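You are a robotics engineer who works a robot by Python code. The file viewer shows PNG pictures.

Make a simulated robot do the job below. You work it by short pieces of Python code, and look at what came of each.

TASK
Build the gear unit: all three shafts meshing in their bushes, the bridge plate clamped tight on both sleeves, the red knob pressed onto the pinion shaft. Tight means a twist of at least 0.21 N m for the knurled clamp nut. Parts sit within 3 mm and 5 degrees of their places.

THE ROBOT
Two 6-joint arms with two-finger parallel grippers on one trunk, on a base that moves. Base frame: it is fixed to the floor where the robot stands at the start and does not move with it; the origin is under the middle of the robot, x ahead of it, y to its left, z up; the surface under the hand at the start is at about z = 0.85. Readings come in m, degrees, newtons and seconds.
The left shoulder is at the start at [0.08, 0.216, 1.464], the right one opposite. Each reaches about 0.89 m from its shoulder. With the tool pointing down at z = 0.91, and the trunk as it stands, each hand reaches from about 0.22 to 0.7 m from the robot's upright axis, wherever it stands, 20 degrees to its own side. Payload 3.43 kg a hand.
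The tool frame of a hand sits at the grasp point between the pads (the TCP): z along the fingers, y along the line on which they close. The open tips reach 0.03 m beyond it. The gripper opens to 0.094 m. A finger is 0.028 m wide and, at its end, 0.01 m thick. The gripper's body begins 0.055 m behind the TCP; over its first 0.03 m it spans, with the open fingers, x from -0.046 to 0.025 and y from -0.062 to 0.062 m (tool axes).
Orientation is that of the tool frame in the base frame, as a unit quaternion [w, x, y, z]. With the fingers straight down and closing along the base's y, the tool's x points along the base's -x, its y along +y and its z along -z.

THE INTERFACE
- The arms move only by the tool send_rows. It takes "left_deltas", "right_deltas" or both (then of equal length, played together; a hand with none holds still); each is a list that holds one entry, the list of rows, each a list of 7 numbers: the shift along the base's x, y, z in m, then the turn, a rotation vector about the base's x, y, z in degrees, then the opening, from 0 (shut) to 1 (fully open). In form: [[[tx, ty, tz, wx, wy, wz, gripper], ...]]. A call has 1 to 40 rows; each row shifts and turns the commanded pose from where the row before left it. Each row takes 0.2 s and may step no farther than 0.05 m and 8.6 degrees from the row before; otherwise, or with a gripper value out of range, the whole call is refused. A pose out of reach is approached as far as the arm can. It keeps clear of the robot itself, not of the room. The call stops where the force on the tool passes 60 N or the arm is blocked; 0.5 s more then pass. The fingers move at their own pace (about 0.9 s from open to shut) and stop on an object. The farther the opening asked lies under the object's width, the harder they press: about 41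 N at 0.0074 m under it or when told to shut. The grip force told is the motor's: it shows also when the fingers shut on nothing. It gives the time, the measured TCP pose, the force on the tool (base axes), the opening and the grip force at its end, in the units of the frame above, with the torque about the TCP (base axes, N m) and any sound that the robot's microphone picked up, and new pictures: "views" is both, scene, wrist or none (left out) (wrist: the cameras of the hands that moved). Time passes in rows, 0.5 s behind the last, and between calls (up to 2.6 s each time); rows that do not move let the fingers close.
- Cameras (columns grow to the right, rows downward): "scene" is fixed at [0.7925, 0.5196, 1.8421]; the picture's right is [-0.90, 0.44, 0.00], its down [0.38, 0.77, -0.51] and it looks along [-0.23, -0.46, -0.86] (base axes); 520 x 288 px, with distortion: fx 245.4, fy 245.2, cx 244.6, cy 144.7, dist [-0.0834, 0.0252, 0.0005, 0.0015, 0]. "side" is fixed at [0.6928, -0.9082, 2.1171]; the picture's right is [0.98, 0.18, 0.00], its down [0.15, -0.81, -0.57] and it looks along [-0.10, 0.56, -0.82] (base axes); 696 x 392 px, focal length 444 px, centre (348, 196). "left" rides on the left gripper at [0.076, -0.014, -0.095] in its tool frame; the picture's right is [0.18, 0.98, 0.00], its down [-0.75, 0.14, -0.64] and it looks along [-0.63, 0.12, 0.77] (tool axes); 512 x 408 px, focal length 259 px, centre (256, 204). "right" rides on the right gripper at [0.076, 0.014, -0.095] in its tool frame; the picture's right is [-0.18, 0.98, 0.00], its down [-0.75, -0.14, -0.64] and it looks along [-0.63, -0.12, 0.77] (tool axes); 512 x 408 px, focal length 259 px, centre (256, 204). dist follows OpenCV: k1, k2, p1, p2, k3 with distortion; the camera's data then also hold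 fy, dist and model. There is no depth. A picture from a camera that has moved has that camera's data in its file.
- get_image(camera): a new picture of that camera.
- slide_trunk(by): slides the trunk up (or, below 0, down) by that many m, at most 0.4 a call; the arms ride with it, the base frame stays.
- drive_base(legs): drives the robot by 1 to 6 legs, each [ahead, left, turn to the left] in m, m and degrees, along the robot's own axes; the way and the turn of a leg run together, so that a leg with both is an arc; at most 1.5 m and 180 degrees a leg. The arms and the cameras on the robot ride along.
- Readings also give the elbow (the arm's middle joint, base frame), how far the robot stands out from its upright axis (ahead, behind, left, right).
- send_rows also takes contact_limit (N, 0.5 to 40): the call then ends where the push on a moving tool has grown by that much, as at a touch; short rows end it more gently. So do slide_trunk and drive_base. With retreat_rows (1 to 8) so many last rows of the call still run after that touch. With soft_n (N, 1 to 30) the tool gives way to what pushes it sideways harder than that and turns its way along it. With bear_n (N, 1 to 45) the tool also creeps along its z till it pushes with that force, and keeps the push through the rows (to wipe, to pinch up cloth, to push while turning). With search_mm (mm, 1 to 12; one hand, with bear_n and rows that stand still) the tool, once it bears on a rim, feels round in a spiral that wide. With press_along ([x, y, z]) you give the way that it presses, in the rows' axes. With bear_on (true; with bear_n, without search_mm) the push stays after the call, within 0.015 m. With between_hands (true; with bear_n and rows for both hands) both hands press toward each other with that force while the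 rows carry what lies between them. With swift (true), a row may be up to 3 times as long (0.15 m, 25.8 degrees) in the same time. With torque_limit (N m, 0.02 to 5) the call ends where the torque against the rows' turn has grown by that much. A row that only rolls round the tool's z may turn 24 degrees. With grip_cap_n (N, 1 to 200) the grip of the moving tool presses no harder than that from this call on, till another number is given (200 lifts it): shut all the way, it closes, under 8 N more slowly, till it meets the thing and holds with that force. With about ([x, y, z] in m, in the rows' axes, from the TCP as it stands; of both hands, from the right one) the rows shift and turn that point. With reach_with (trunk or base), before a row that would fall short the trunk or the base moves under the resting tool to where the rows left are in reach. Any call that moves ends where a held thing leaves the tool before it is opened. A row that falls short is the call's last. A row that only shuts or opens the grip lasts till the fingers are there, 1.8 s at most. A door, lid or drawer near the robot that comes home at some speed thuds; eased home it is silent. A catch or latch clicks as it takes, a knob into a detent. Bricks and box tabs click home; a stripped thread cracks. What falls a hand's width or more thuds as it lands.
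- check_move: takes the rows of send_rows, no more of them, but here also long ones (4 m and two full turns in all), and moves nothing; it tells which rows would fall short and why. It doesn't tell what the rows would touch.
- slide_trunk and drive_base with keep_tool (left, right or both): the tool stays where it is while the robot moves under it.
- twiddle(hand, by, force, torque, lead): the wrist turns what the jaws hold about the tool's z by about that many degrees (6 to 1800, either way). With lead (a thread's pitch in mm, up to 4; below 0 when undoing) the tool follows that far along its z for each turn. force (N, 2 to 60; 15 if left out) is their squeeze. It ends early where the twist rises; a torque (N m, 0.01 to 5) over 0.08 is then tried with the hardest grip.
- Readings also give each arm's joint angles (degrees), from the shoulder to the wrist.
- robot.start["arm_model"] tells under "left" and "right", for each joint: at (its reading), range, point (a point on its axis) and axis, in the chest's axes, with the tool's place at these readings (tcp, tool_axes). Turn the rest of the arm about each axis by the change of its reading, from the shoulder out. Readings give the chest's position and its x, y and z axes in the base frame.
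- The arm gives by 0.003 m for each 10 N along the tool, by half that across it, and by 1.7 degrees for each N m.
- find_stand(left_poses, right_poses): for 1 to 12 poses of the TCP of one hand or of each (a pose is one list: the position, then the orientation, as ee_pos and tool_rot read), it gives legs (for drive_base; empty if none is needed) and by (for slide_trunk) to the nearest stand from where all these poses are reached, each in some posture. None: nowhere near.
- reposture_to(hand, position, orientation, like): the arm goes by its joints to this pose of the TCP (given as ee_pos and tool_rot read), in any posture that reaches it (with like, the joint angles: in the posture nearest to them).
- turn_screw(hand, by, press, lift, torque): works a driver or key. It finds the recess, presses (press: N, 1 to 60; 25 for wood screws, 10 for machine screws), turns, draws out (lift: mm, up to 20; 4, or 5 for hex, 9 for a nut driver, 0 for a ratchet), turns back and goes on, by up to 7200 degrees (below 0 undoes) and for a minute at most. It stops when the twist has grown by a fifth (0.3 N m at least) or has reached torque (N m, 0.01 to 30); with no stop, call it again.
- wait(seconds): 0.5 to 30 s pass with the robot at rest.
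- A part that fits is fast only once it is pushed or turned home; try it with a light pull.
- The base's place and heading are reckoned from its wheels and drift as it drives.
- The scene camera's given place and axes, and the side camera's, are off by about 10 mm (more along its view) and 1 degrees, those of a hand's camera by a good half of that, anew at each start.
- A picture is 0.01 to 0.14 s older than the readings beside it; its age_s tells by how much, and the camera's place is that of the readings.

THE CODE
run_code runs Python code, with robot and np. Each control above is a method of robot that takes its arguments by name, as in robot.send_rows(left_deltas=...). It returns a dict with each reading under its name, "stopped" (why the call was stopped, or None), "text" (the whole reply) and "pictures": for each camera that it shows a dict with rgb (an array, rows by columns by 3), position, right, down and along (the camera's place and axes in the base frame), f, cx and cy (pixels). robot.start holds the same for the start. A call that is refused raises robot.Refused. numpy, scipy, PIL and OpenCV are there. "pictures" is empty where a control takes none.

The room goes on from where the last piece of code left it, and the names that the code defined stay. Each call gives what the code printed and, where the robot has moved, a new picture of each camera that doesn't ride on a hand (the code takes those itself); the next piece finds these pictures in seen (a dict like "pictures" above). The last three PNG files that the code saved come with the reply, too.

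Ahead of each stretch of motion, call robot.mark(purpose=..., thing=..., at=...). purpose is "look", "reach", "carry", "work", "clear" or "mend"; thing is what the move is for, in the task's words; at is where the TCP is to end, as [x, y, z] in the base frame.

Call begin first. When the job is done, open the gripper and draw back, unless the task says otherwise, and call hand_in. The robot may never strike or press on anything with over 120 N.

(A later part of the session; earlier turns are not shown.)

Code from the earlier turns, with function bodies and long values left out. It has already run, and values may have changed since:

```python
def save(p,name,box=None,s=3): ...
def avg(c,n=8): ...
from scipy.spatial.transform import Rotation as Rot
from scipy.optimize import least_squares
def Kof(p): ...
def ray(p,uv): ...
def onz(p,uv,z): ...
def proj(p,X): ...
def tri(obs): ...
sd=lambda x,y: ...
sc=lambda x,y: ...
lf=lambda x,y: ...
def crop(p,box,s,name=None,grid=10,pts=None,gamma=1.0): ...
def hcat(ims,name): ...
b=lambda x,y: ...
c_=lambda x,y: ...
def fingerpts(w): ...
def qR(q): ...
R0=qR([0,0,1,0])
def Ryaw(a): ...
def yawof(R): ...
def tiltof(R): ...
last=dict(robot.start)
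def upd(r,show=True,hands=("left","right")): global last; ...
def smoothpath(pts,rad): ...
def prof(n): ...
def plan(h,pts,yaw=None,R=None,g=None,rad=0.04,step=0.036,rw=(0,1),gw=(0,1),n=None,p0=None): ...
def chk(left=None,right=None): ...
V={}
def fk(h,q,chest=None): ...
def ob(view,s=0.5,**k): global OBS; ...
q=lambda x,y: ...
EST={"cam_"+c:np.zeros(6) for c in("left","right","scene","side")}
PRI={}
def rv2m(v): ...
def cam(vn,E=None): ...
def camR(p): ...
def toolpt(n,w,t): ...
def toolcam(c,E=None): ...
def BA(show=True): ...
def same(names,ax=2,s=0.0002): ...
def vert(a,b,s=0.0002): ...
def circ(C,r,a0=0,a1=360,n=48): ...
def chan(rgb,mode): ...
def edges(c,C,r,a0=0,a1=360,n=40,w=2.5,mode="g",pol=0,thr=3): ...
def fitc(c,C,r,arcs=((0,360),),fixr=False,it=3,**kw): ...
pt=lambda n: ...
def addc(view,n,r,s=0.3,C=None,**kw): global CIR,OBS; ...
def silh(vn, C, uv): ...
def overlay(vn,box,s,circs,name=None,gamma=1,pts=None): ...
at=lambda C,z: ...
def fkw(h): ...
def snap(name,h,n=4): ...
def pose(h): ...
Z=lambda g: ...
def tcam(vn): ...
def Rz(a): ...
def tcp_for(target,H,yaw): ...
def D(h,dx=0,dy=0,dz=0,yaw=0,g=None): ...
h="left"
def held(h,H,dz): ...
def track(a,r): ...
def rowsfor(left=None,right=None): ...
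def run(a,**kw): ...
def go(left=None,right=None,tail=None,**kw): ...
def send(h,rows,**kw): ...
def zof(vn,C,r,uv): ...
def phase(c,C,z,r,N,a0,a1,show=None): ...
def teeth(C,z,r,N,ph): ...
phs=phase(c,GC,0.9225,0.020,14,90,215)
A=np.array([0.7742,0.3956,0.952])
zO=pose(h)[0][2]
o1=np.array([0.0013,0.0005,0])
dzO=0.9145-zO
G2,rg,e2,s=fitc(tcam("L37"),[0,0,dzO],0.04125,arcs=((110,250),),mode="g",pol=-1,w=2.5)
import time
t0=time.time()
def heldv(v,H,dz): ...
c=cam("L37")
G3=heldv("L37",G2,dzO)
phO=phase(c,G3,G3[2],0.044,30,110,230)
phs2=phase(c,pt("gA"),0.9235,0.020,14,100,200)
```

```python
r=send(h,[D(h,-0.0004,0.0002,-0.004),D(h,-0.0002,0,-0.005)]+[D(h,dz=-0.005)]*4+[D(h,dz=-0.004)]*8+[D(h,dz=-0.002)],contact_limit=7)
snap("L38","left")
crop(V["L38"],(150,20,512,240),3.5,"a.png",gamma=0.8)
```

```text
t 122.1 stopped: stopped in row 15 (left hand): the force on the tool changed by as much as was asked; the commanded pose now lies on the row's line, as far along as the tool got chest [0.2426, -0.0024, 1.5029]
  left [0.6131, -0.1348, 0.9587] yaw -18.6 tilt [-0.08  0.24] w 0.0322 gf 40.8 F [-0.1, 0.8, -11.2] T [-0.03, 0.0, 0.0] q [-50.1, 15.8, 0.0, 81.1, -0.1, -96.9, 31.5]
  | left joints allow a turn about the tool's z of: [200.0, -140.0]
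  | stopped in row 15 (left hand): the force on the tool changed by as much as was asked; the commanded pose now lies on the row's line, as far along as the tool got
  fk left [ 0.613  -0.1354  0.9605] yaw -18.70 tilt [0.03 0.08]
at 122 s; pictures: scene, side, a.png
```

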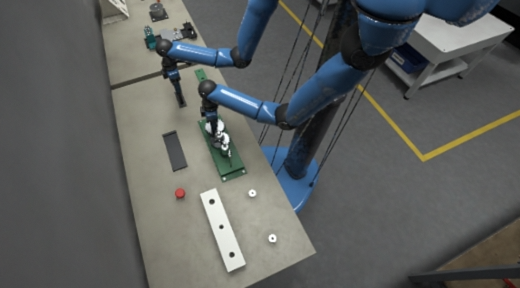

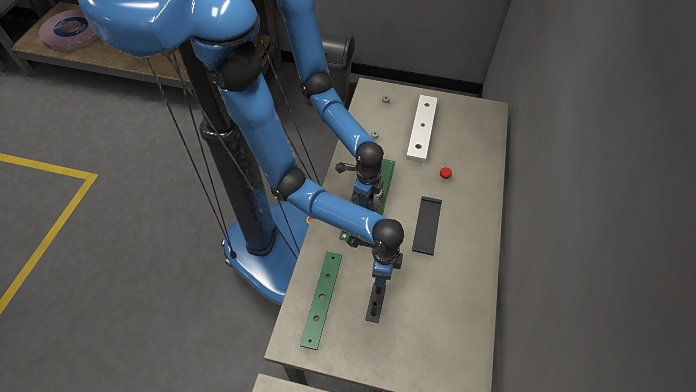

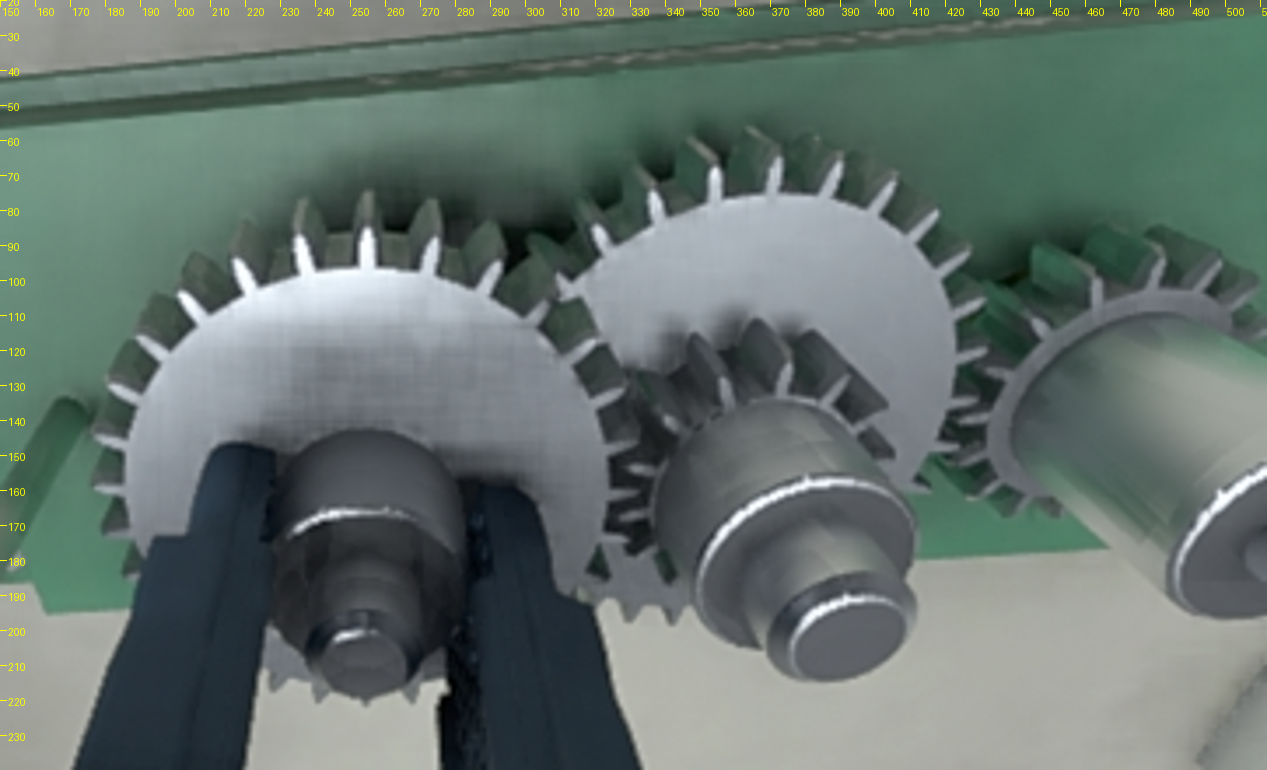

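```python
robot.mark(purpose="clear",thing="output shaft",at=list(at(pt("boreM"),1.02)))
r=send(h,[D(h,dz=-0.0015),D(h,g=0.52),D(h,dz=0.012,g=0.52),D(h,dz=0.028,g=0.52),D(h,dz=0.022,g=0.52)])
snap("L39","left")
N2=pt("nut2"); robot.mark(purpose="reach",thing="knurled clamp nut",at=list(at(N2,0.888)))
go(left=dict(pts=[[0.70,-0.06,1.028],[0.69,0.22,1.0],at(N2,0.96),at(N2,0.925)],yaw=20,g=0.56,rad=0.07),tail=dict(left=[Z(0.56)]))
snap("L40","left"); snap("R40","right"); snap("si40","side"); snap("sc40","scene")
crop(V["L39"],(130,20,512,200),3.3,"a.png")
hcat([overlay("L40",(190,90,320,220),5,[(N2,0.0143)]),crop(V["R40"],(135,65,295,165),5,gamma=0.55)],"b.png")
crop(V["R1"],(0,135,125,215),8,"c.png",gamma=0.55)
```

```text
t 123.9 stopped: None chest [0.242, -0.0007, 1.5018]
  left [0.6116, -0.1328, 1.0193] yaw -18.6 tilt [0.02 0.11] w 0.0491 gf 0.1 F [-0.3, -0.3, 0.3] T [0.01, -0.01, 0.01] q [-50.1, 16.5, 0.0, 90.9, -0.1, -107.4, 31.5]
  | left joints allow a turn about the tool's z of: [200.0, -140.0]
  fk left [ 0.6119 -0.1326  1.0197] yaw -18.68 tilt [0.08 0.07]
t 129.0 stopped: None chest [0.2422, -0.0007, 1.5018]
  left [0.6098, 0.4089, 0.9249] yaw 19.7 tilt [-0.05 -0.36] w 0.0521 gf 0.0 F [-0.2, 0.9, -0.5] T [0.0, 0.03, 0.01] q [34.4, -1.3, 0.0, 96.3, 0.2, -95.1, -14.4]
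  | left joints allow a turn about the tool's z of: [150.0, -180.0]
  fk left [0.6103 0.4102 0.9247] yaw 19.87 tilt [ 0.03 -0.22]
at 129 s; pictures: scene, side, a.png, b.png, c.png
```

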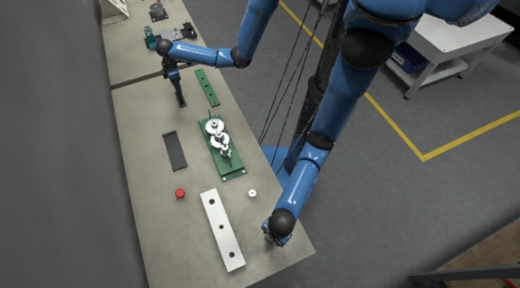

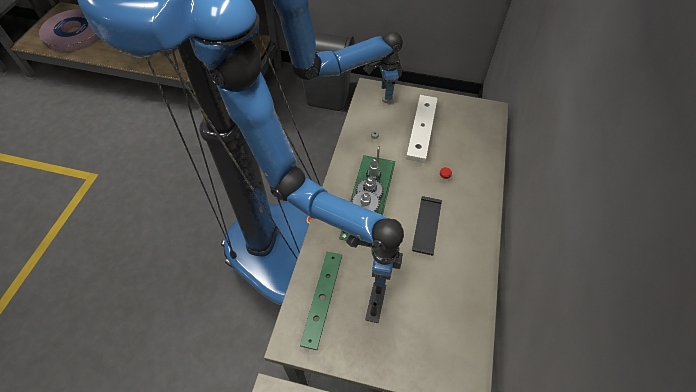

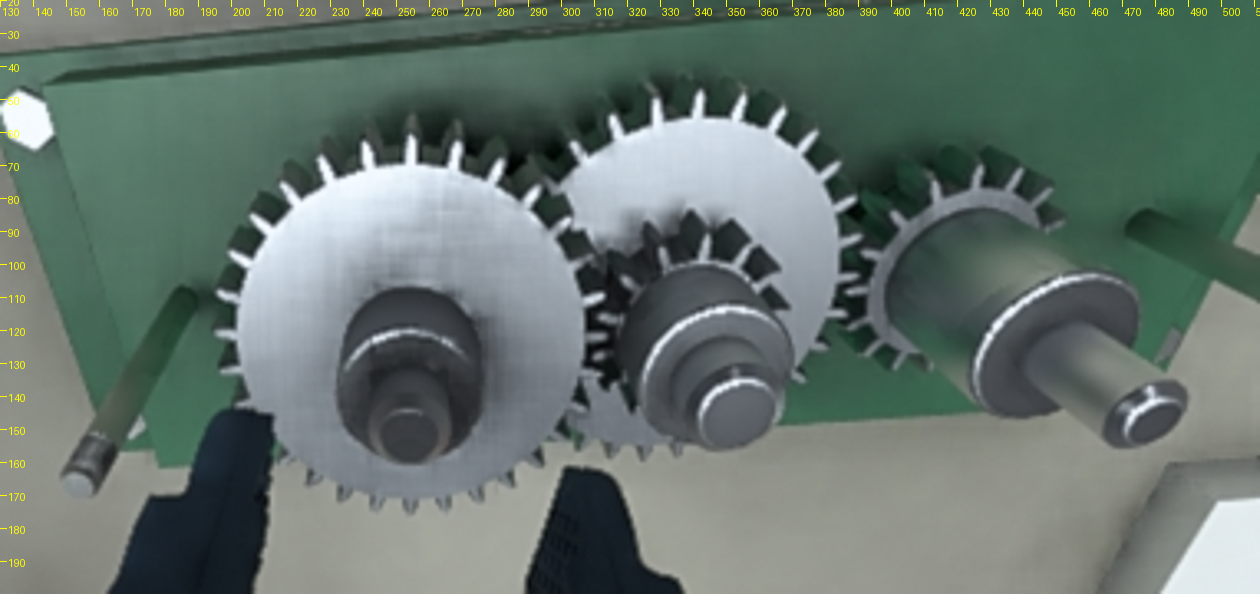

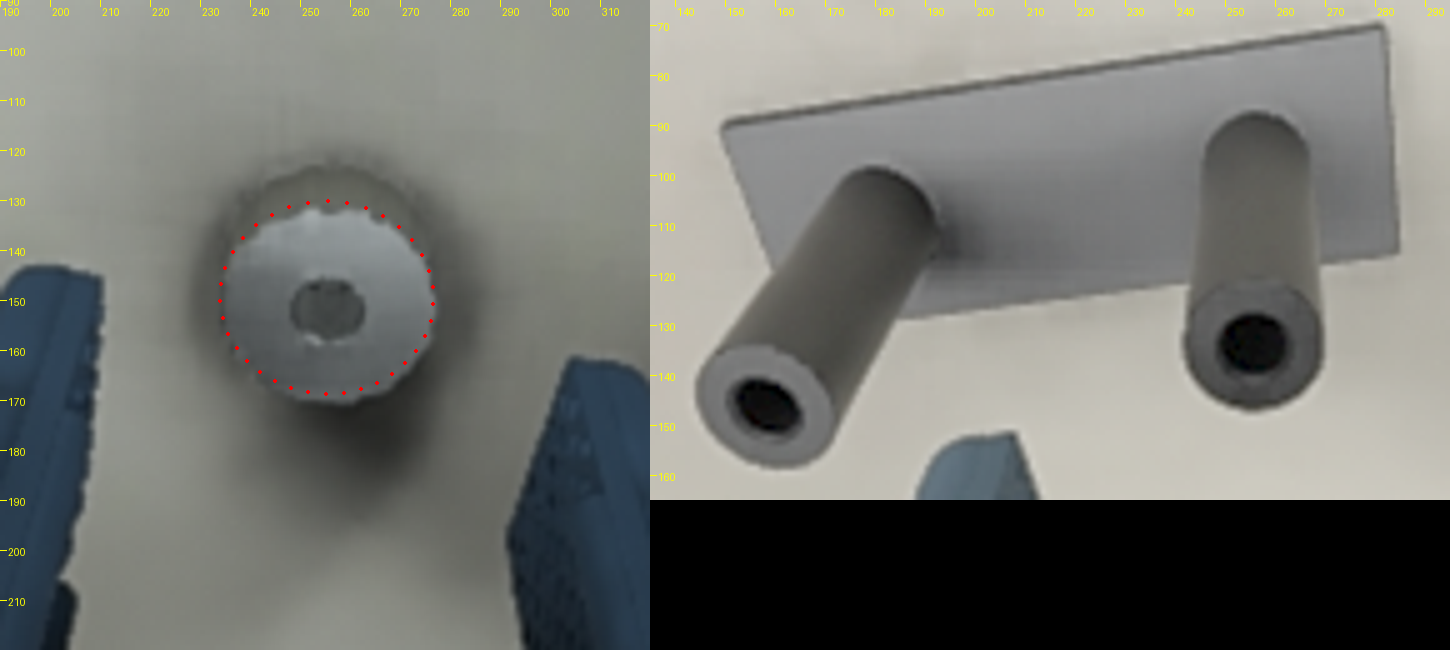

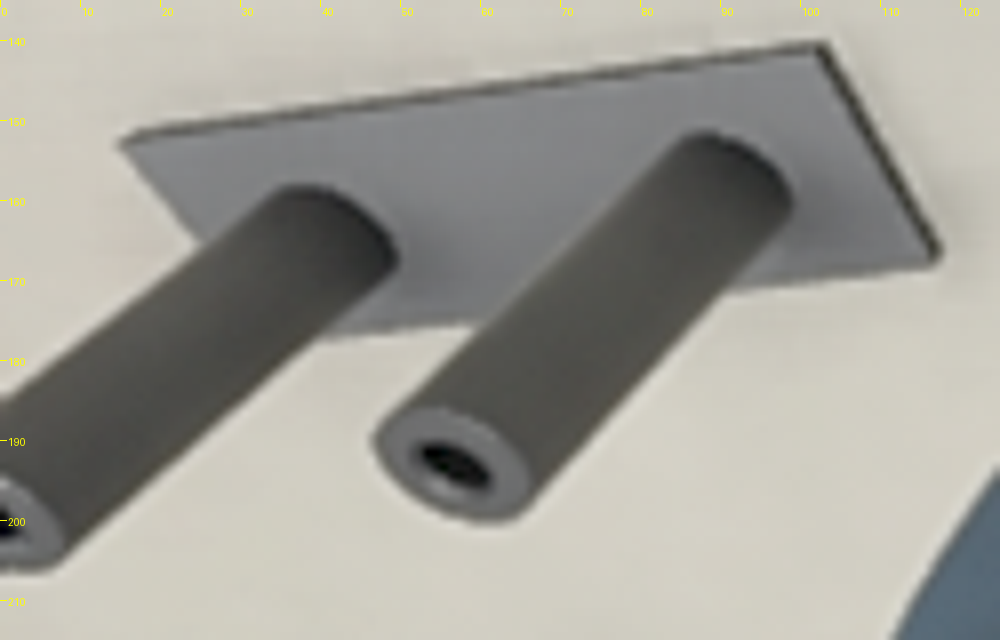

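```python
EST["v_R40"]=np.zeros(6)
X1,e=tri([(cam("R40"),(255.8,134)),(cam("R1"),(56.8,193))]); print(X1,e)
print(tri([(cam("R40"),(284.7,115.5)),(cam("R1"),(117,168))]))
c=cam("R40")
T1,r1,e,s=fitc(c,X1,0.0095,arcs=((-100,100),),mode="g",pol=1,w=2); print(T1,2*r1,s)
T2,r2,e,s=fitc(c,onz(c,(158.4,146.3),X1[2]),0.0095,arcs=((-150,50),),mode="g",pol=1,w=2); print(T2,2*r2,s)
for T in(T1,T2):
    for z in(0.852,0.854):
        B_,r_,e,s=fitc(c,at(T,z),r1,arcs=((110,230),),mode="g",pol=1,w=2,fixr=True); print(" bottom",B_,s)
def Rlean(yaw,lean): return Rot.from_euler("z",yaw,degrees=True).as_matrix()@Rot.from_euler("y",-lean,degrees=True).as_matrix()@R0
print(Rlean(0,12)[:,2])
for st in("studLtop","studRtop"):
    print(robot.check_move(**rowsfor(right=dict(pts=[at(T1,0.935),at(T1,1.07),at(pt(st),1.075)-[0.006,0,0]],R=Rlean(0,12),rw=(0,0.15))))["text"])
```

```text
[ 0.6951 -0.3968  0.9284] [array([-0.2, -0.8]), array([0.2, 0.5])]
(array([ 0.7164, -0.3737,  0.8525]), [array([-0.2, -0.7]), array([0.2, 0.5])])
[ 0.6959 -0.3968  0.9284] 0.01956022995051649 8.356426461752397e-05
[ 0.6919 -0.4664  0.9284] 0.01962744284755971 5.8130412635375387e-05
 bottom [ 0.6968 -0.397   0.852 ] 7.581373588407216e-05
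 bottom [ 0.6963 -0.3969  0.854 ] 9.145605212581565e-05
 bottom [ 0.6926 -0.4674  0.852 ] 9.077503069331524e-05
 bottom [ 0.6921 -0.4667  0.854 ] 0.00010606936199864848
[ 0.2079  0.     -0.9781]
every row is in reach
every row is in reach
at 129 s; pictures: scene, side
```

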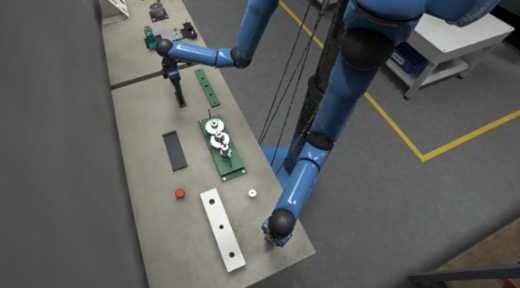

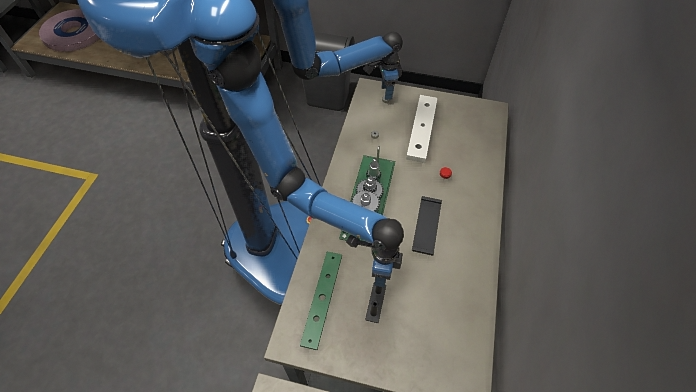

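```python
h="right"; RL=Rlean(0,12)
def toolX(X,h="right"): p,R=pose(h); return R.T@(np.array(X)-p)
def world(x,h="right"): p,R=pose(h); return p+R@np.array(x)
G1=np.array([0.696-0.0046,-0.3968,0.942])
robot.mark(purpose="reach",thing="first sleeve",at=list(G1))
r=go(right=dict(pts=[at(G1,0.972)],R=RL,g=0.45,step=0.012),tail=dict(right=[Z(0.45)]))
snap("R41","right")
T,r1,e,s=fitc(cam("R41"),[0.696,-0.3968,0.9285],0.0098,arcs=((-100,100),),mode="g",pol=1,w=4); print(T,2*r1,s,len(e))
crop(V["R41"],(190,90,320,220),5,"a.png",pts=e,gamma=0.6)
if np.linalg.norm(T[:2]-[0.696,-0.3968])<0.003 and len(e)>12:
    G1=np.array([T[0]-0.0046,T[1],0.942])
    r=go(right=dict(pts=[G1],R=RL,g=0.42,step=0.014),tail=dict(right=[Z(0.42),Z(0)]))
    SB=toolX(at(T,0.8525)); ST=toolX(T); SB[1]=ST[1]=0; print(SB,ST)
    if 0.017<last["right_width"]<0.022:
        robot.mark(purpose="carry",thing="first sleeve",at=list(at(pt("studLtop"),0.963)-[0.0046,0,0]))
        r=send(h,[D(h,dz=z) for z in(0.004,0.008,0.012,0.016,0.016,0.014)],contact_limit=8)
        snap("R42","right"); crop(V["R42"],(150,50,350,250),4,"b.png",gamma=0.6)
```

```text
t 130.2 stopped: None chest [0.2419, -0.0006, 1.5018]
  right [0.6907, -0.3964, 0.972] yaw -0.1 tilt [11.62 -0.01] w 0.0421 gf 0.1 F [0.0, -0.3, 0.5] T [0.01, -0.01, 0.03] q [28.6, 3.0, 0.0, 99.1, 5.6, -91.8, -28.0]
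  | right joints allow a turn about the tool's z of: [200.0, -140.0]
  fk right [ 0.691  -0.396   0.9717] yaw -0.02 tilt [11.63  0.  ]
[ 0.696  -0.3967  0.9285] 0.019302200321592054 7.163202376420663e-05 25
t 131.7 stopped: None chest [0.2421, -0.0006, 1.5018]
  right [0.6902, -0.3973, 0.943] yaw 0.0 tilt [11.97  0.  ] w 0.0186 gf 41.5 F [0.0, 0.9, 0.2] T [0.04, -0.01, 0.01] q [28.8, 2.7, 0.0, 94.2, 5.7, -86.3, -28.8]
  | right joints allow a turn about the tool's z of: [200.0, -140.0]
  fk right [ 0.6913 -0.3974  0.9426] yaw 0.07 tilt [11.95 -0.11]
[0.0142 0.     0.0891] [-0.0017  0.      0.0148]
t 134.9 stopped: None chest [0.2421, -0.0007, 1.5018]
  right [0.6918, -0.3985, 1.0116] yaw 0.0 tilt [11.97 -0.11] w 0.0186 gf 41.1 F [-0.3, 0.5, -0.6] T [0.01, 0.03, 0.03] q [28.8, 4.0, 0.0, 105.2, 5.7, -98.5, -27.5]
  | right joints allow a turn about the tool's z of: [200.0, -140.0]
  fk right [ 0.6918 -0.398   1.0121] yaw -0.01 tilt [11.96 -0.18]
at 135 s; pictures: scene, side, a.png, b.png
```

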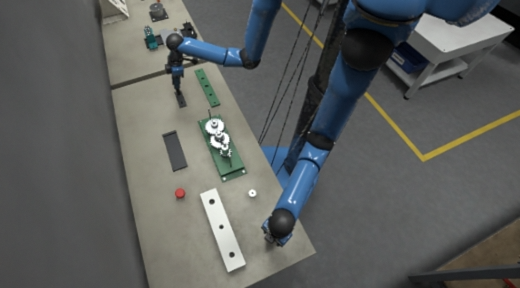

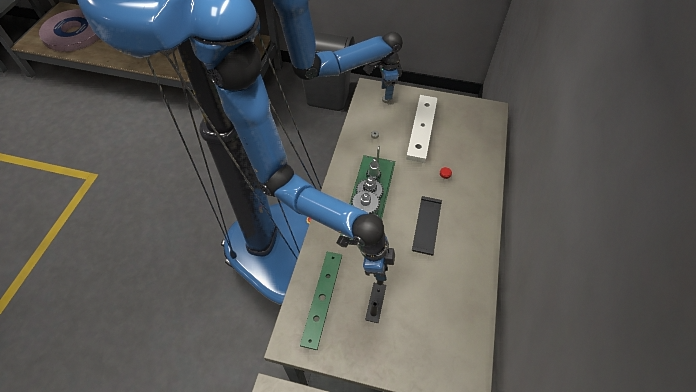

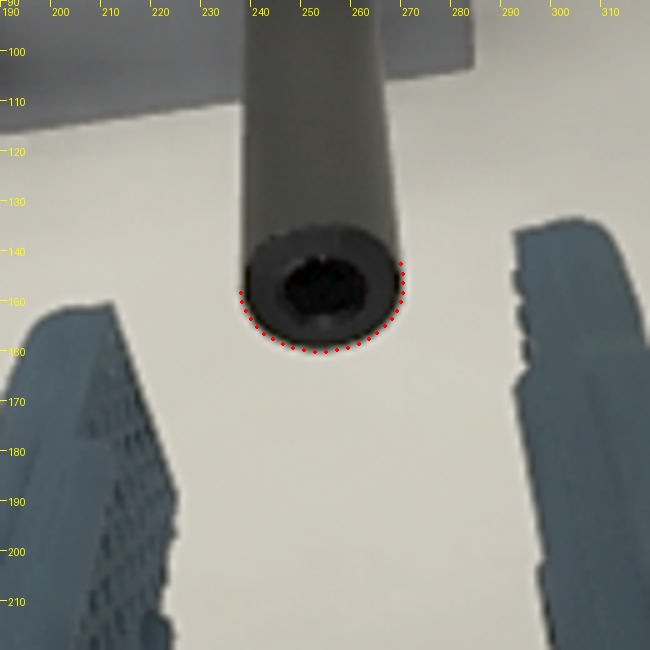

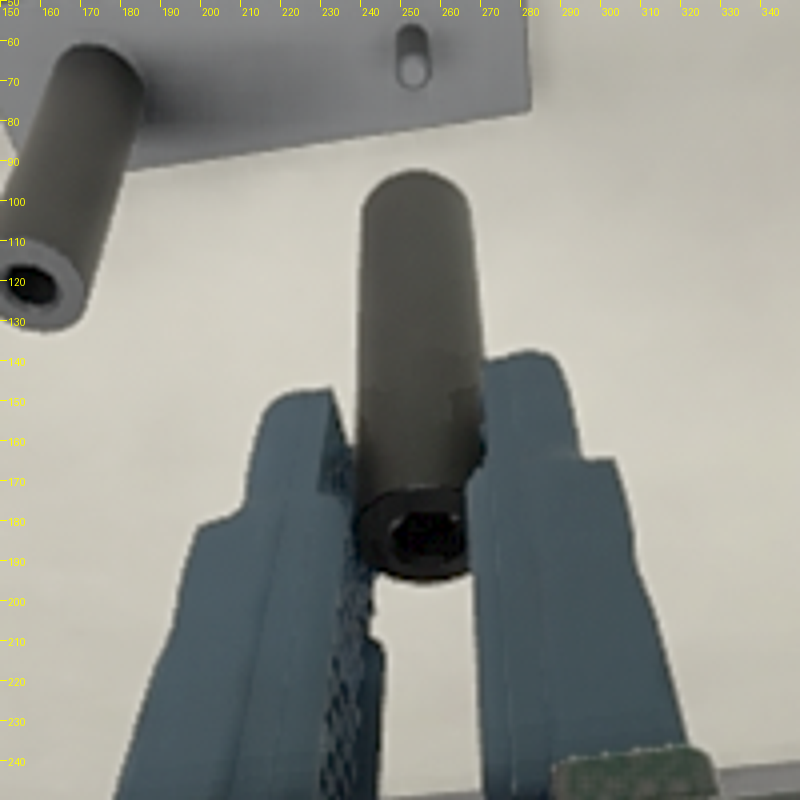

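```python
SL=pt("studLtop")
r=go(right=dict(pts=[[0.70,-0.28,1.07],[0.70,0.05,1.078],at(SL,1.074)-[0.0046,0,0]],R=RL,rad=0.07),tail=dict(right=[Z(0)]*2))
snap("R43","right"); c=cam("R43")
Bw,rb,eb,s=fitc(c,world(SB),0.0097,arcs=((100,260),),mode="g",pol=1,w=2.5,fixr=True); print("sleeve bottom",world(SB),Bw,s,len(eb))
Tw,rb,et,s=fitc(c,world(ST),0.0097,arcs=((-60,60),),mode="g",pol=1,w=2.5,fixr=True); print("sleeve top",world(ST),Tw,s,len(et))
overlay("R43",(0,0,400,230),3.2,[(SL,0.003),(pt("studLbot"),0.004),(pt("tipP"),0.004),(pt("tipC"),0.008),(Bw,0.0097)],"a.png",gamma=0.7)
```

```text
t 139.4 stopped: None chest [0.2422, -0.0005, 1.5018]
  right [0.6197, 0.0649, 1.0737] yaw 0.0 tilt [11.97 -0.11] w 0.0186 gf 41.0 F [0.3, -0.8, -1.1] T [-0.01, 0.02, 0.02] q [-48.0, 7.9, 0.0, 112.0, -9.7, -111.6, 43.7]
  | right joints allow a turn about the tool's z of: [120.0, -210.0]
  fk right [0.6192 0.0652 1.0738] yaw -0.02 tilt [11.96 -0.17]
sleeve bottom [0.6239 0.065  0.9837] [0.6255 0.0651 0.9837] 0.00011473762863385409 19
sleeve top [0.6239 0.0652 1.0597] [0.6246 0.0651 1.0597] 0.00010365491612714778 11
at 139 s; pictures: scene, side, a.png
```

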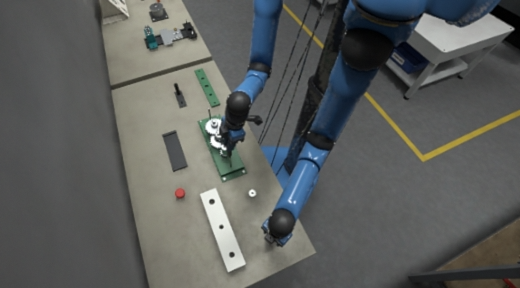

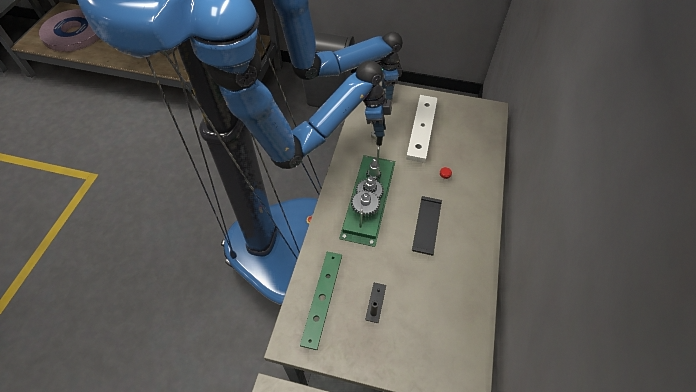

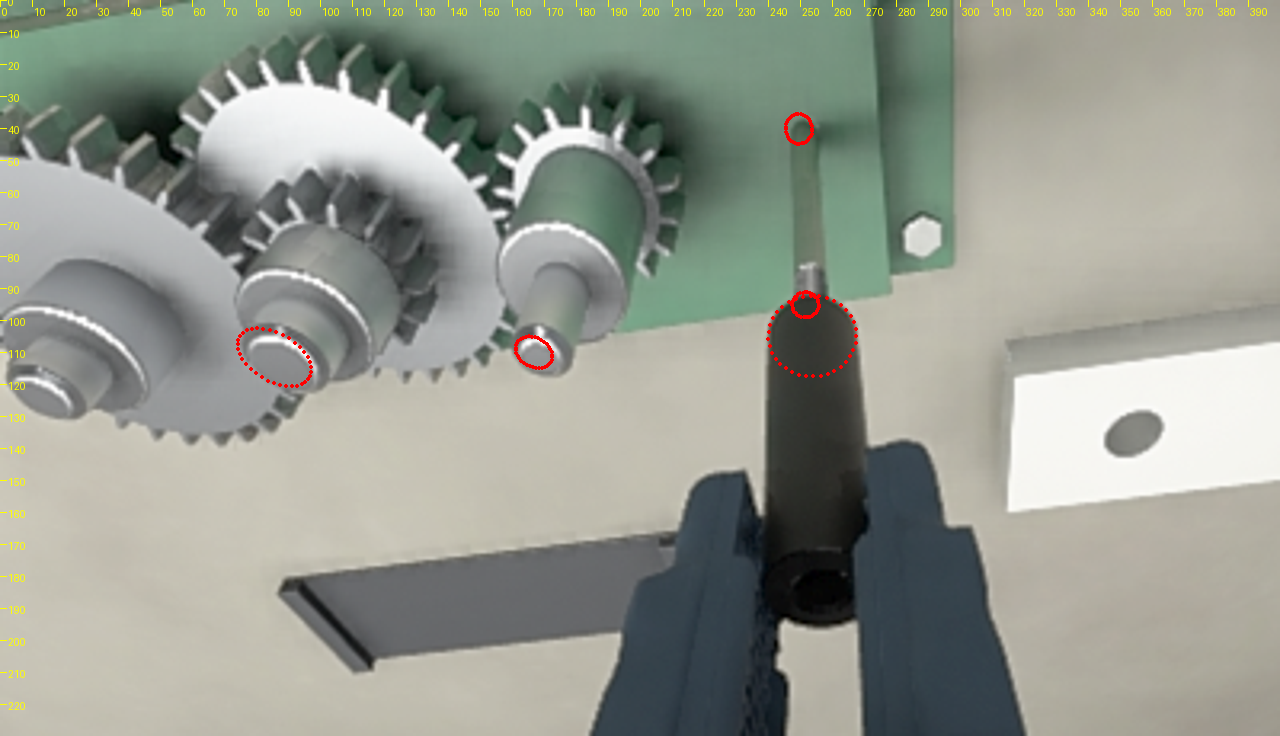

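```python
hcat([crop(V["R43"],(235,25,305,105),7,gamma=0.7),crop(V["R43"],(65,95,190,130),7,gamma=0.7)],"a.png")
def locate(vn,**o):
    EST["v_"+vn]=np.zeros(6)
    def f(x):
        E=dict(EST);E["v_"+vn]=x; c=cam(vn,E)
        return np.r_[np.concatenate([(proj(c,pt(n))-uv)/0.5 for n,uv in o.items()]),x/np.array([0.001]*3+[0.001]*3)]
    s=least_squares(f,np.zeros(6),x_scale=0.001,loss="soft_l1"); EST["v_"+vn]=s.x; print("view shift",s.x,"res px",np.round(s.fun[:-6]*0.5,1)); return s.x
F_,r_,e,s=fitc(cam("R43"),pt("studLbot")+[0.001,0.001,0],0.004,arcs=((110,250),),mode="g",pol=1,w=2,thr=1,fixr=True); print(F_,len(e))
x=locate("R43",tipP=(168,111.2),tipC=(86.3,112.8),boltLf=q(922*2.5/3.2,235*2.5/3.2),topLf=(891/3.2,293/3.2),flLf=(954/3.2,266/3.2))
print("stud in arm frame",pt("studLtop")-x[:3])
```

```text
[0.6252 0.0653 0.8735] 17
view shift [-0.0006 -0.0005 -0.0008 -0.0001  0.0004  0.0003] res px [-0.3  0.1  0.4  0.2 -0.   0.1 -0.2 -0.5  0.1 -0.8]
stud in arm frame [0.6238 0.0647 0.9745]
at 139 s; pictures: a.png
```

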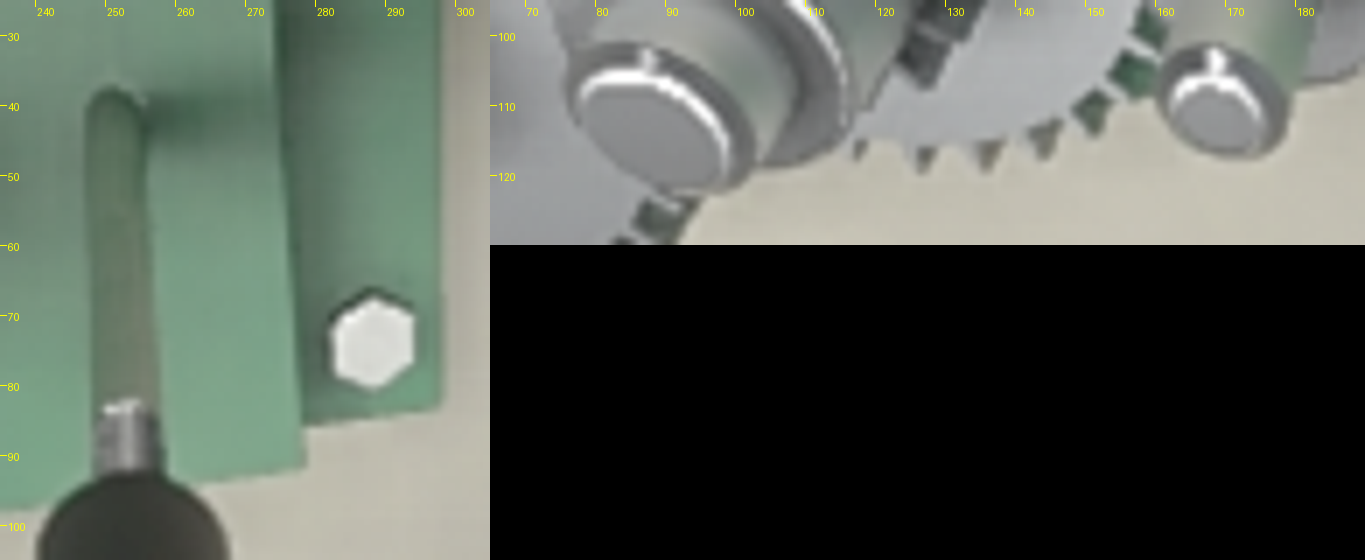

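```python
r=send(h,[D(h,-0.001,0,-0.003),D(h,dz=-0.003)]+[D(h,dz=-0.003)]*3+[D(h,dz=-0.005)]*19+[D(h,dz=-0.002)],contact_limit=6)
print("sleeve bottom",world(SB))
snap("R44","right"); crop(V["R44"],(100,20,360,250),4,"a.png",gamma=0.7)
```

```text
t 144.6 stopped: None chest [0.2418, -0.0008, 1.5025]
  right [0.6185, 0.0651, 0.9634] yaw -0.1 tilt [12.08 -0.13] w 0.0186 gf 41.5 F [2.6, 0.7, 0.4] T [0.02, -0.05, -0.01] q [-48.2, 3.7, 0.0, 96.6, -9.1, -92.2, 47.1]
  | right joints allow a turn about the tool's z of: [120.0, -220.0]
  fk right [0.6174 0.0652 0.9632] yaw 0.02 tilt [12.04 -0.15]
sleeve bottom [0.6223 0.065  0.8731]
at 145 s; pictures: scene, side, a.png
```

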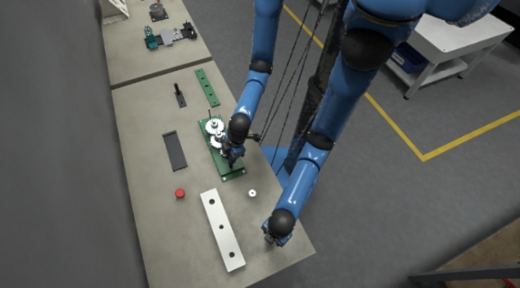

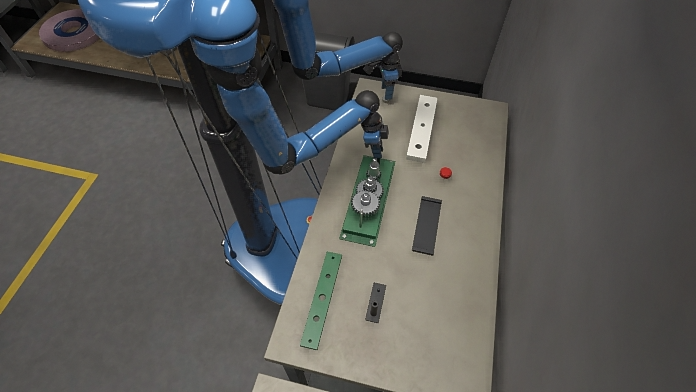

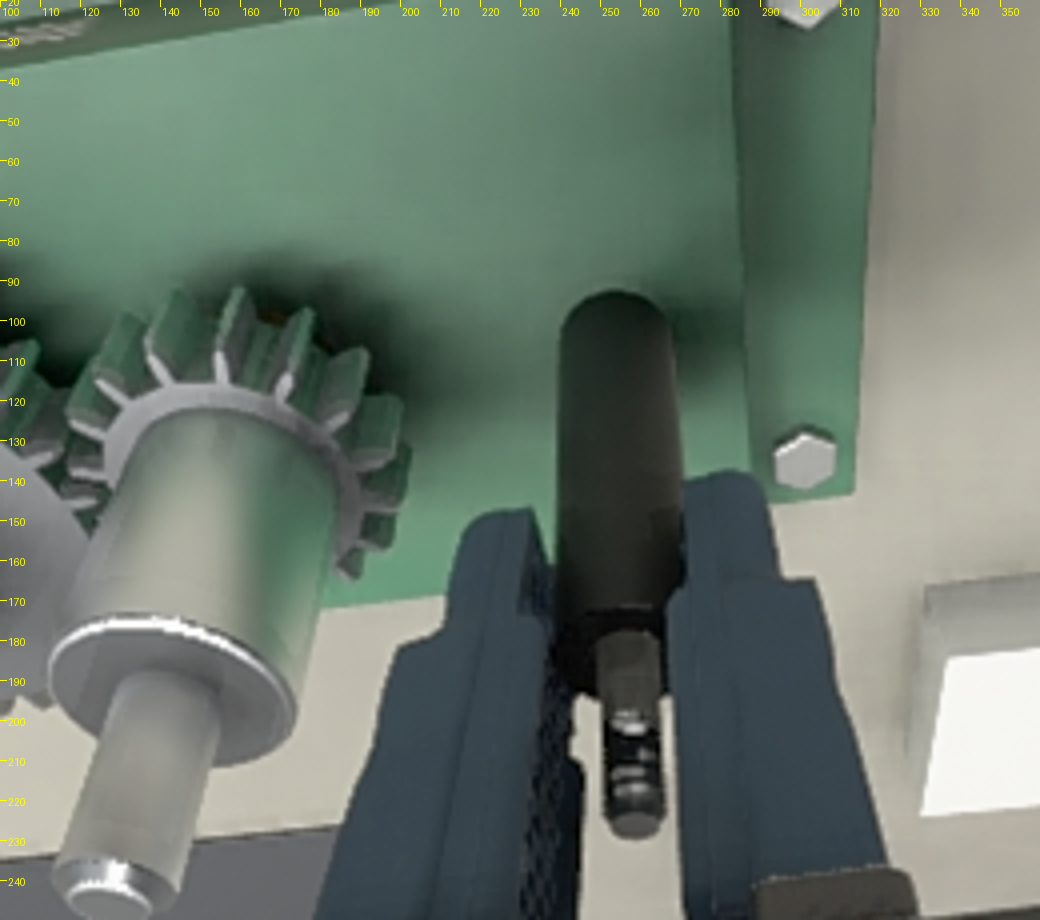

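```python
robot.mark(purpose="clear",thing="first sleeve",at=list(at(SL,1.03)))
r=send(h,[D(h,0.0006,g=0.34),D(h,g=0.34),D(h,dz=0.012,g=0.34),D(h,dz=0.028,g=0.34),D(h,dz=0.026,g=0.34)])
snap("R45","right")
G2_=np.array([0.692-0.0046,-0.4665,0.942])
robot.mark(purpose="reach",thing="second sleeve",at=list(G2_))
r=go(right=dict(pts=[[0.69,-0.02,1.035],at(G2_,1.005),at(G2_,0.972)],R=RL,g=0.45,rad=0.06),tail=dict(right=[Z(0.45)]))
snap("R46","right")
T,r1,e,s=fitc(cam("R46"),[0.692,-0.4665,0.9285],0.0098,arcs=((-100,100),),mode="g",pol=1,w=4); print(T,2*r1,s,len(e))
hcat([crop(V["R45"],(100,20,330,200),3.5,gamma=0.7),crop(V["R46"],(190,90,320,220),4,pts=e,gamma=0.6)],"a.png")
```

```text
t 146.7 stopped: None chest [0.2414, -0.0007, 1.5025]
  right [0.6178, 0.0642, 1.0273] yaw -0.1 tilt [12.08 -0.01] w 0.0317 gf 0.1 F [0.5, -0.8, -0.6] T [-0.01, -0.03, 0.03] q [-48.0, 5.2, 0.0, 106.6, -9.3, -103.5, 45.1]
  | right joints allow a turn about the tool's z of: [120.0, -210.0]
  fk right [0.6174 0.0637 1.0282] yaw -0.02 tilt [12.05 -0.12]
t 151.5 stopped: None chest [0.2422, -0.0011, 1.5023]
  right [0.6878, -0.467, 0.9723] yaw 0.2 tilt [12.08  0.02] w 0.042 gf 0.0 F [0.4, -0.3, -1.1] T [0.02, 0.04, 0.02] q [37.6, 8.5, 0.0, 92.4, 7.5, -91.2, -37.1]
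  | right joints allow a turn about the tool's z of: [200.0, -130.0]
  fk right [ 0.6886 -0.4668  0.9729] yaw 0.19 tilt [12.15  0.06]
[ 0.693  -0.4676  0.9285] 0.01941029302247309 4.0656341905417354e-05 24
at 152 s; pictures: scene, side, a.png
```

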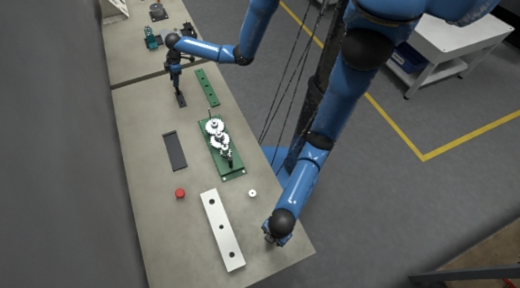

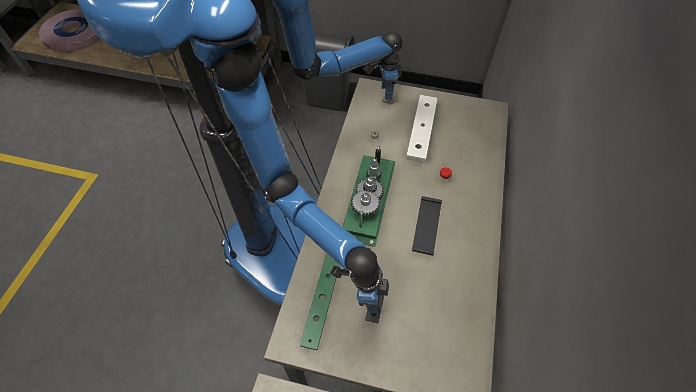

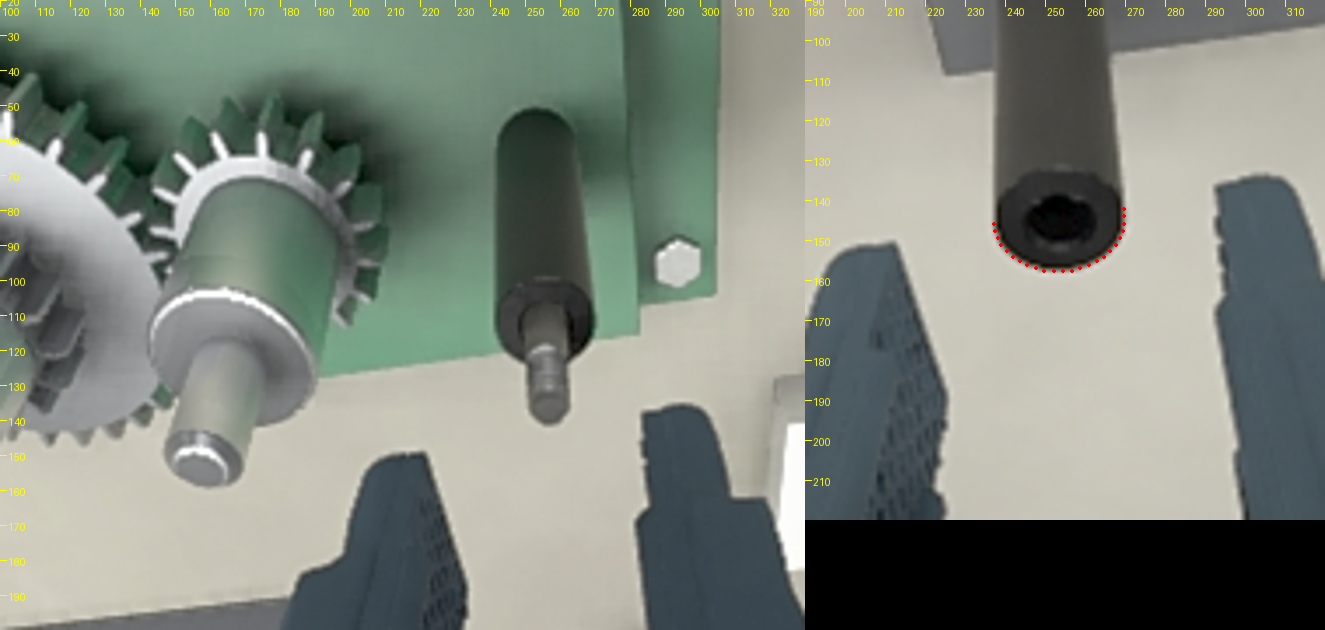

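```python
G2_=np.array([T[0]-0.0046,T[1],0.9425]); SR=pt("studRtop")
r=go(right=dict(pts=[G2_],R=RL,g=0.42,step=0.014),tail=dict(right=[Z(0.42),Z(0)]))
SB=toolX(at(T,0.8525)); ST=toolX(T); SB[1]=ST[1]=0; print(SB,ST)
if 0.017<last["right_width"]<0.022:
    robot.mark(purpose="carry",thing="second sleeve",at=list(at(SR,0.963)-[0.0046,0,0]))
    r=send(h,[D(h,dz=z) for z in(0.004,0.008,0.012,0.014)],contact_limit=8)
    if r["stopped"] is None:
        r=go(right=dict(pts=[at(G2_,1.02),[0.63,-0.29,1.08],at(SR,1.076)-[0.0046,0,0]],R=RL,rad=0.05),tail=dict(right=[Z(0)]*2))
        snap("R47","right"); c=cam("R47")
        Bw,rb,eb,s=fitc(c,world(SB),0.0097,arcs=((100,260),),mode="g",pol=1,w=2.5,fixr=True); print("sleeve bottom",world(SB),Bw,s,len(eb))
        Tw,rb,et,s=fitc(c,world(ST),0.0097,arcs=((-60,60),),mode="g",pol=1,w=2.5,fixr=True); print("sleeve top",world(ST),Tw,s,len(et))
        F_,r_,e,s=fitc(c,pt("studRbot"),0.004,arcs=((110,250),),mode="g",pol=1,w=3,thr=1,fixr=True); print("foot",F_,len(e))
        overlay("R47",(190,0,450,150),5,[(SR,0.003),(pt("studRbot"),0.004),(pt("tipC"),0.008),(Bw,0.0097)],"a.png",gamma=0.7)
```

```text
t 153.0 stopped: None chest [0.2424, -0.0014, 1.5023]
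  right [0.6876, -0.4666, 0.9408] yaw -0.2 tilt [11.97 -0.02] w 0.0187 gf 41.4 F [0.5, -0.8, -0.4] T [-0.06, -0.07, 0.0] q [37.5, 8.3, 0.0, 87.1, 7.3, -85.8, -37.2]
  | right joints allow a turn about the tool's z of: [210.0, -130.0]
  fk right [ 0.6881 -0.4665  0.9416] yaw -0.33 tilt [11.96 -0.05]
[0.0138 0.     0.0882] [-0.0021  0.      0.0139]
t 155.0 stopped: None chest [0.2423, -0.0012, 1.5023]
  right [0.6878, -0.4671, 0.9786] yaw -0.2 tilt [11.97  0.09] w 0.0187 gf 40.9 F [-0.1, -0.3, 0.2] T [-0.02, 0.0, 0.03] q [37.6, 8.6, 0.0, 93.5, 7.4, -92.4, -36.5]
  | right joints allow a turn about the tool's z of: [200.0, -130.0]
  fk right [ 0.6884 -0.4672  0.9797] yaw -0.27 tilt [12.07 -0.02]
t 158.0 stopped: None chest [0.2423, -0.0011, 1.5023]
  right [0.6008, -0.1961, 1.0758] yaw 0.1 tilt [11.62  0.01] w 0.0187 gf 41.3 F [0.1, 0.6, 0.3] T [0.0, 0.05, 0.01] q [-4.5, -13.8, 0.0, 135.3, -0.9, -109.8, 3.9]
  | right joints allow a turn about the tool's z of: [160.0, -170.0]
  fk right [ 0.6021 -0.1983  1.0754] yaw 0.10 tilt [11.65  0.04]
sleeve bottom [ 0.6066 -0.1983  0.9862] [ 0.6065 -0.1988  0.9862] 7.534405402401007e-05 20
sleeve top [ 0.607  -0.1983  1.0622] [ 0.6059 -0.1985  1.0622] 8.114043245675622e-05 11
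foot [ 0.6095 -0.1986  0.8736] 17
at 158 s; pictures: scene, side, a.png
```

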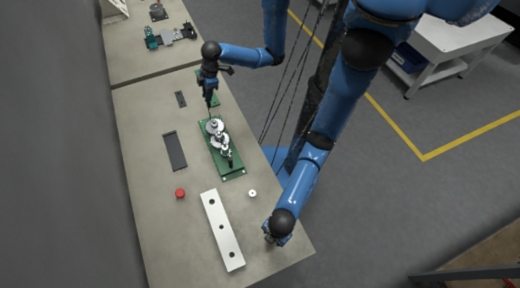

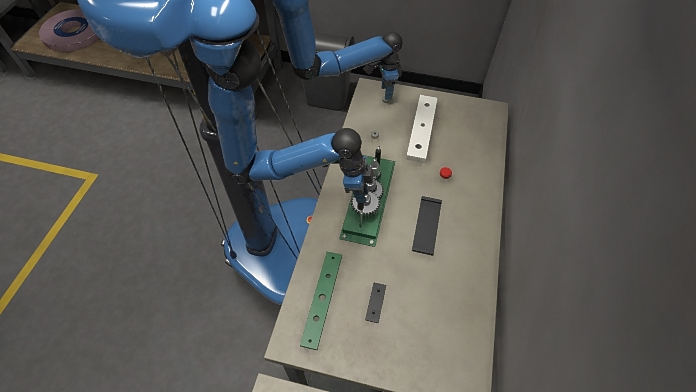

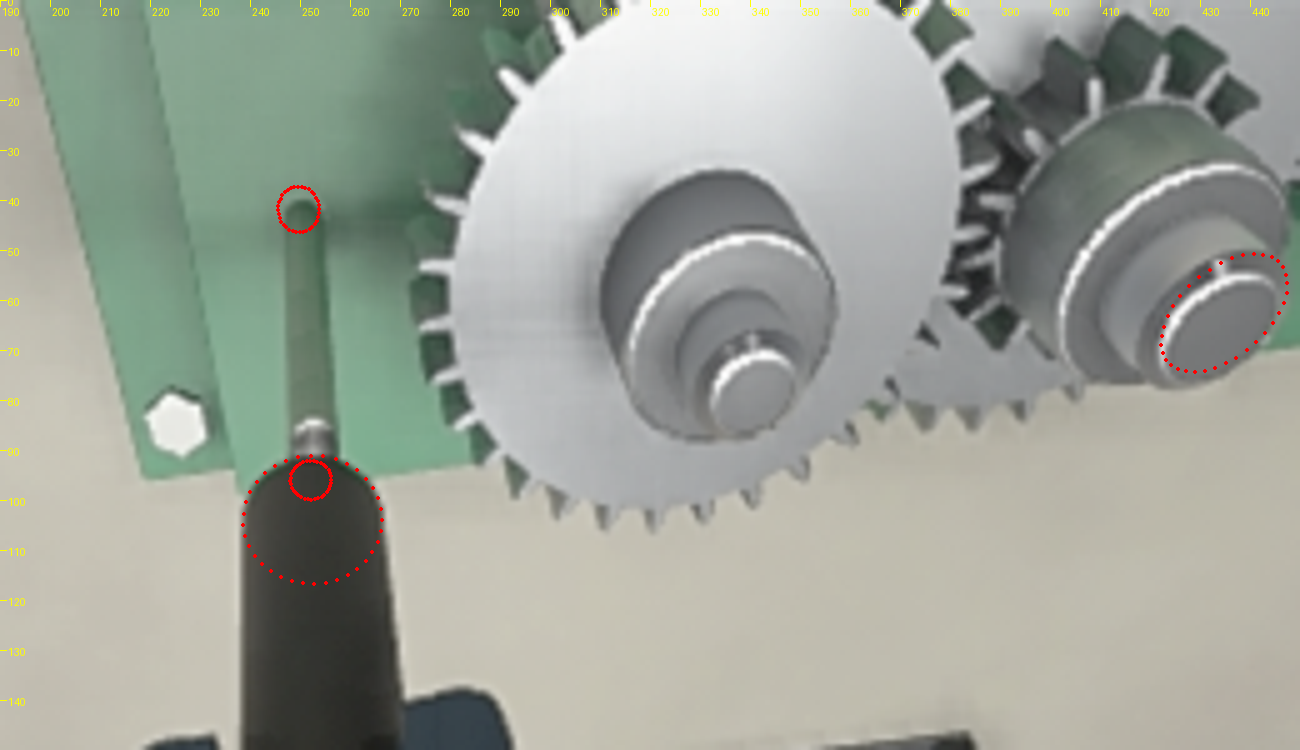

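```python
r=send(h,[D(h,0.0012,0.0002,-0.003),D(h,0.0006,0,-0.003)]+[D(h,dz=-0.003)]*4+[D(h,dz=-0.005)]*18+[D(h,dz=-0.003)],contact_limit=6)
print("sleeve bottom",world(SB))
snap("R48","right"); crop(V["R48"],(160,20,420,250),4,"a.png",gamma=0.7)
```

```text
t 163.4 stopped: None chest [0.2423, -0.001, 1.5023]
  right [0.6036, -0.1974, 0.9657] yaw 0.1 tilt [11.62  0.01] w 0.0187 gf 40.5 F [1.1, -0.4, 0.2] T [0.0, -0.07, 0.02] q [-4.5, -18.1, 0.0, 118.1, -0.9, -88.3, 4.2]
  | right joints allow a turn about the tool's z of: [160.0, -170.0]
  fk right [ 0.6043 -0.1983  0.9645] yaw 0.14 tilt [11.66 -0.02]
sleeve bottom [ 0.6088 -0.1983  0.8754]
at 163 s; pictures: scene, side, a.png
```

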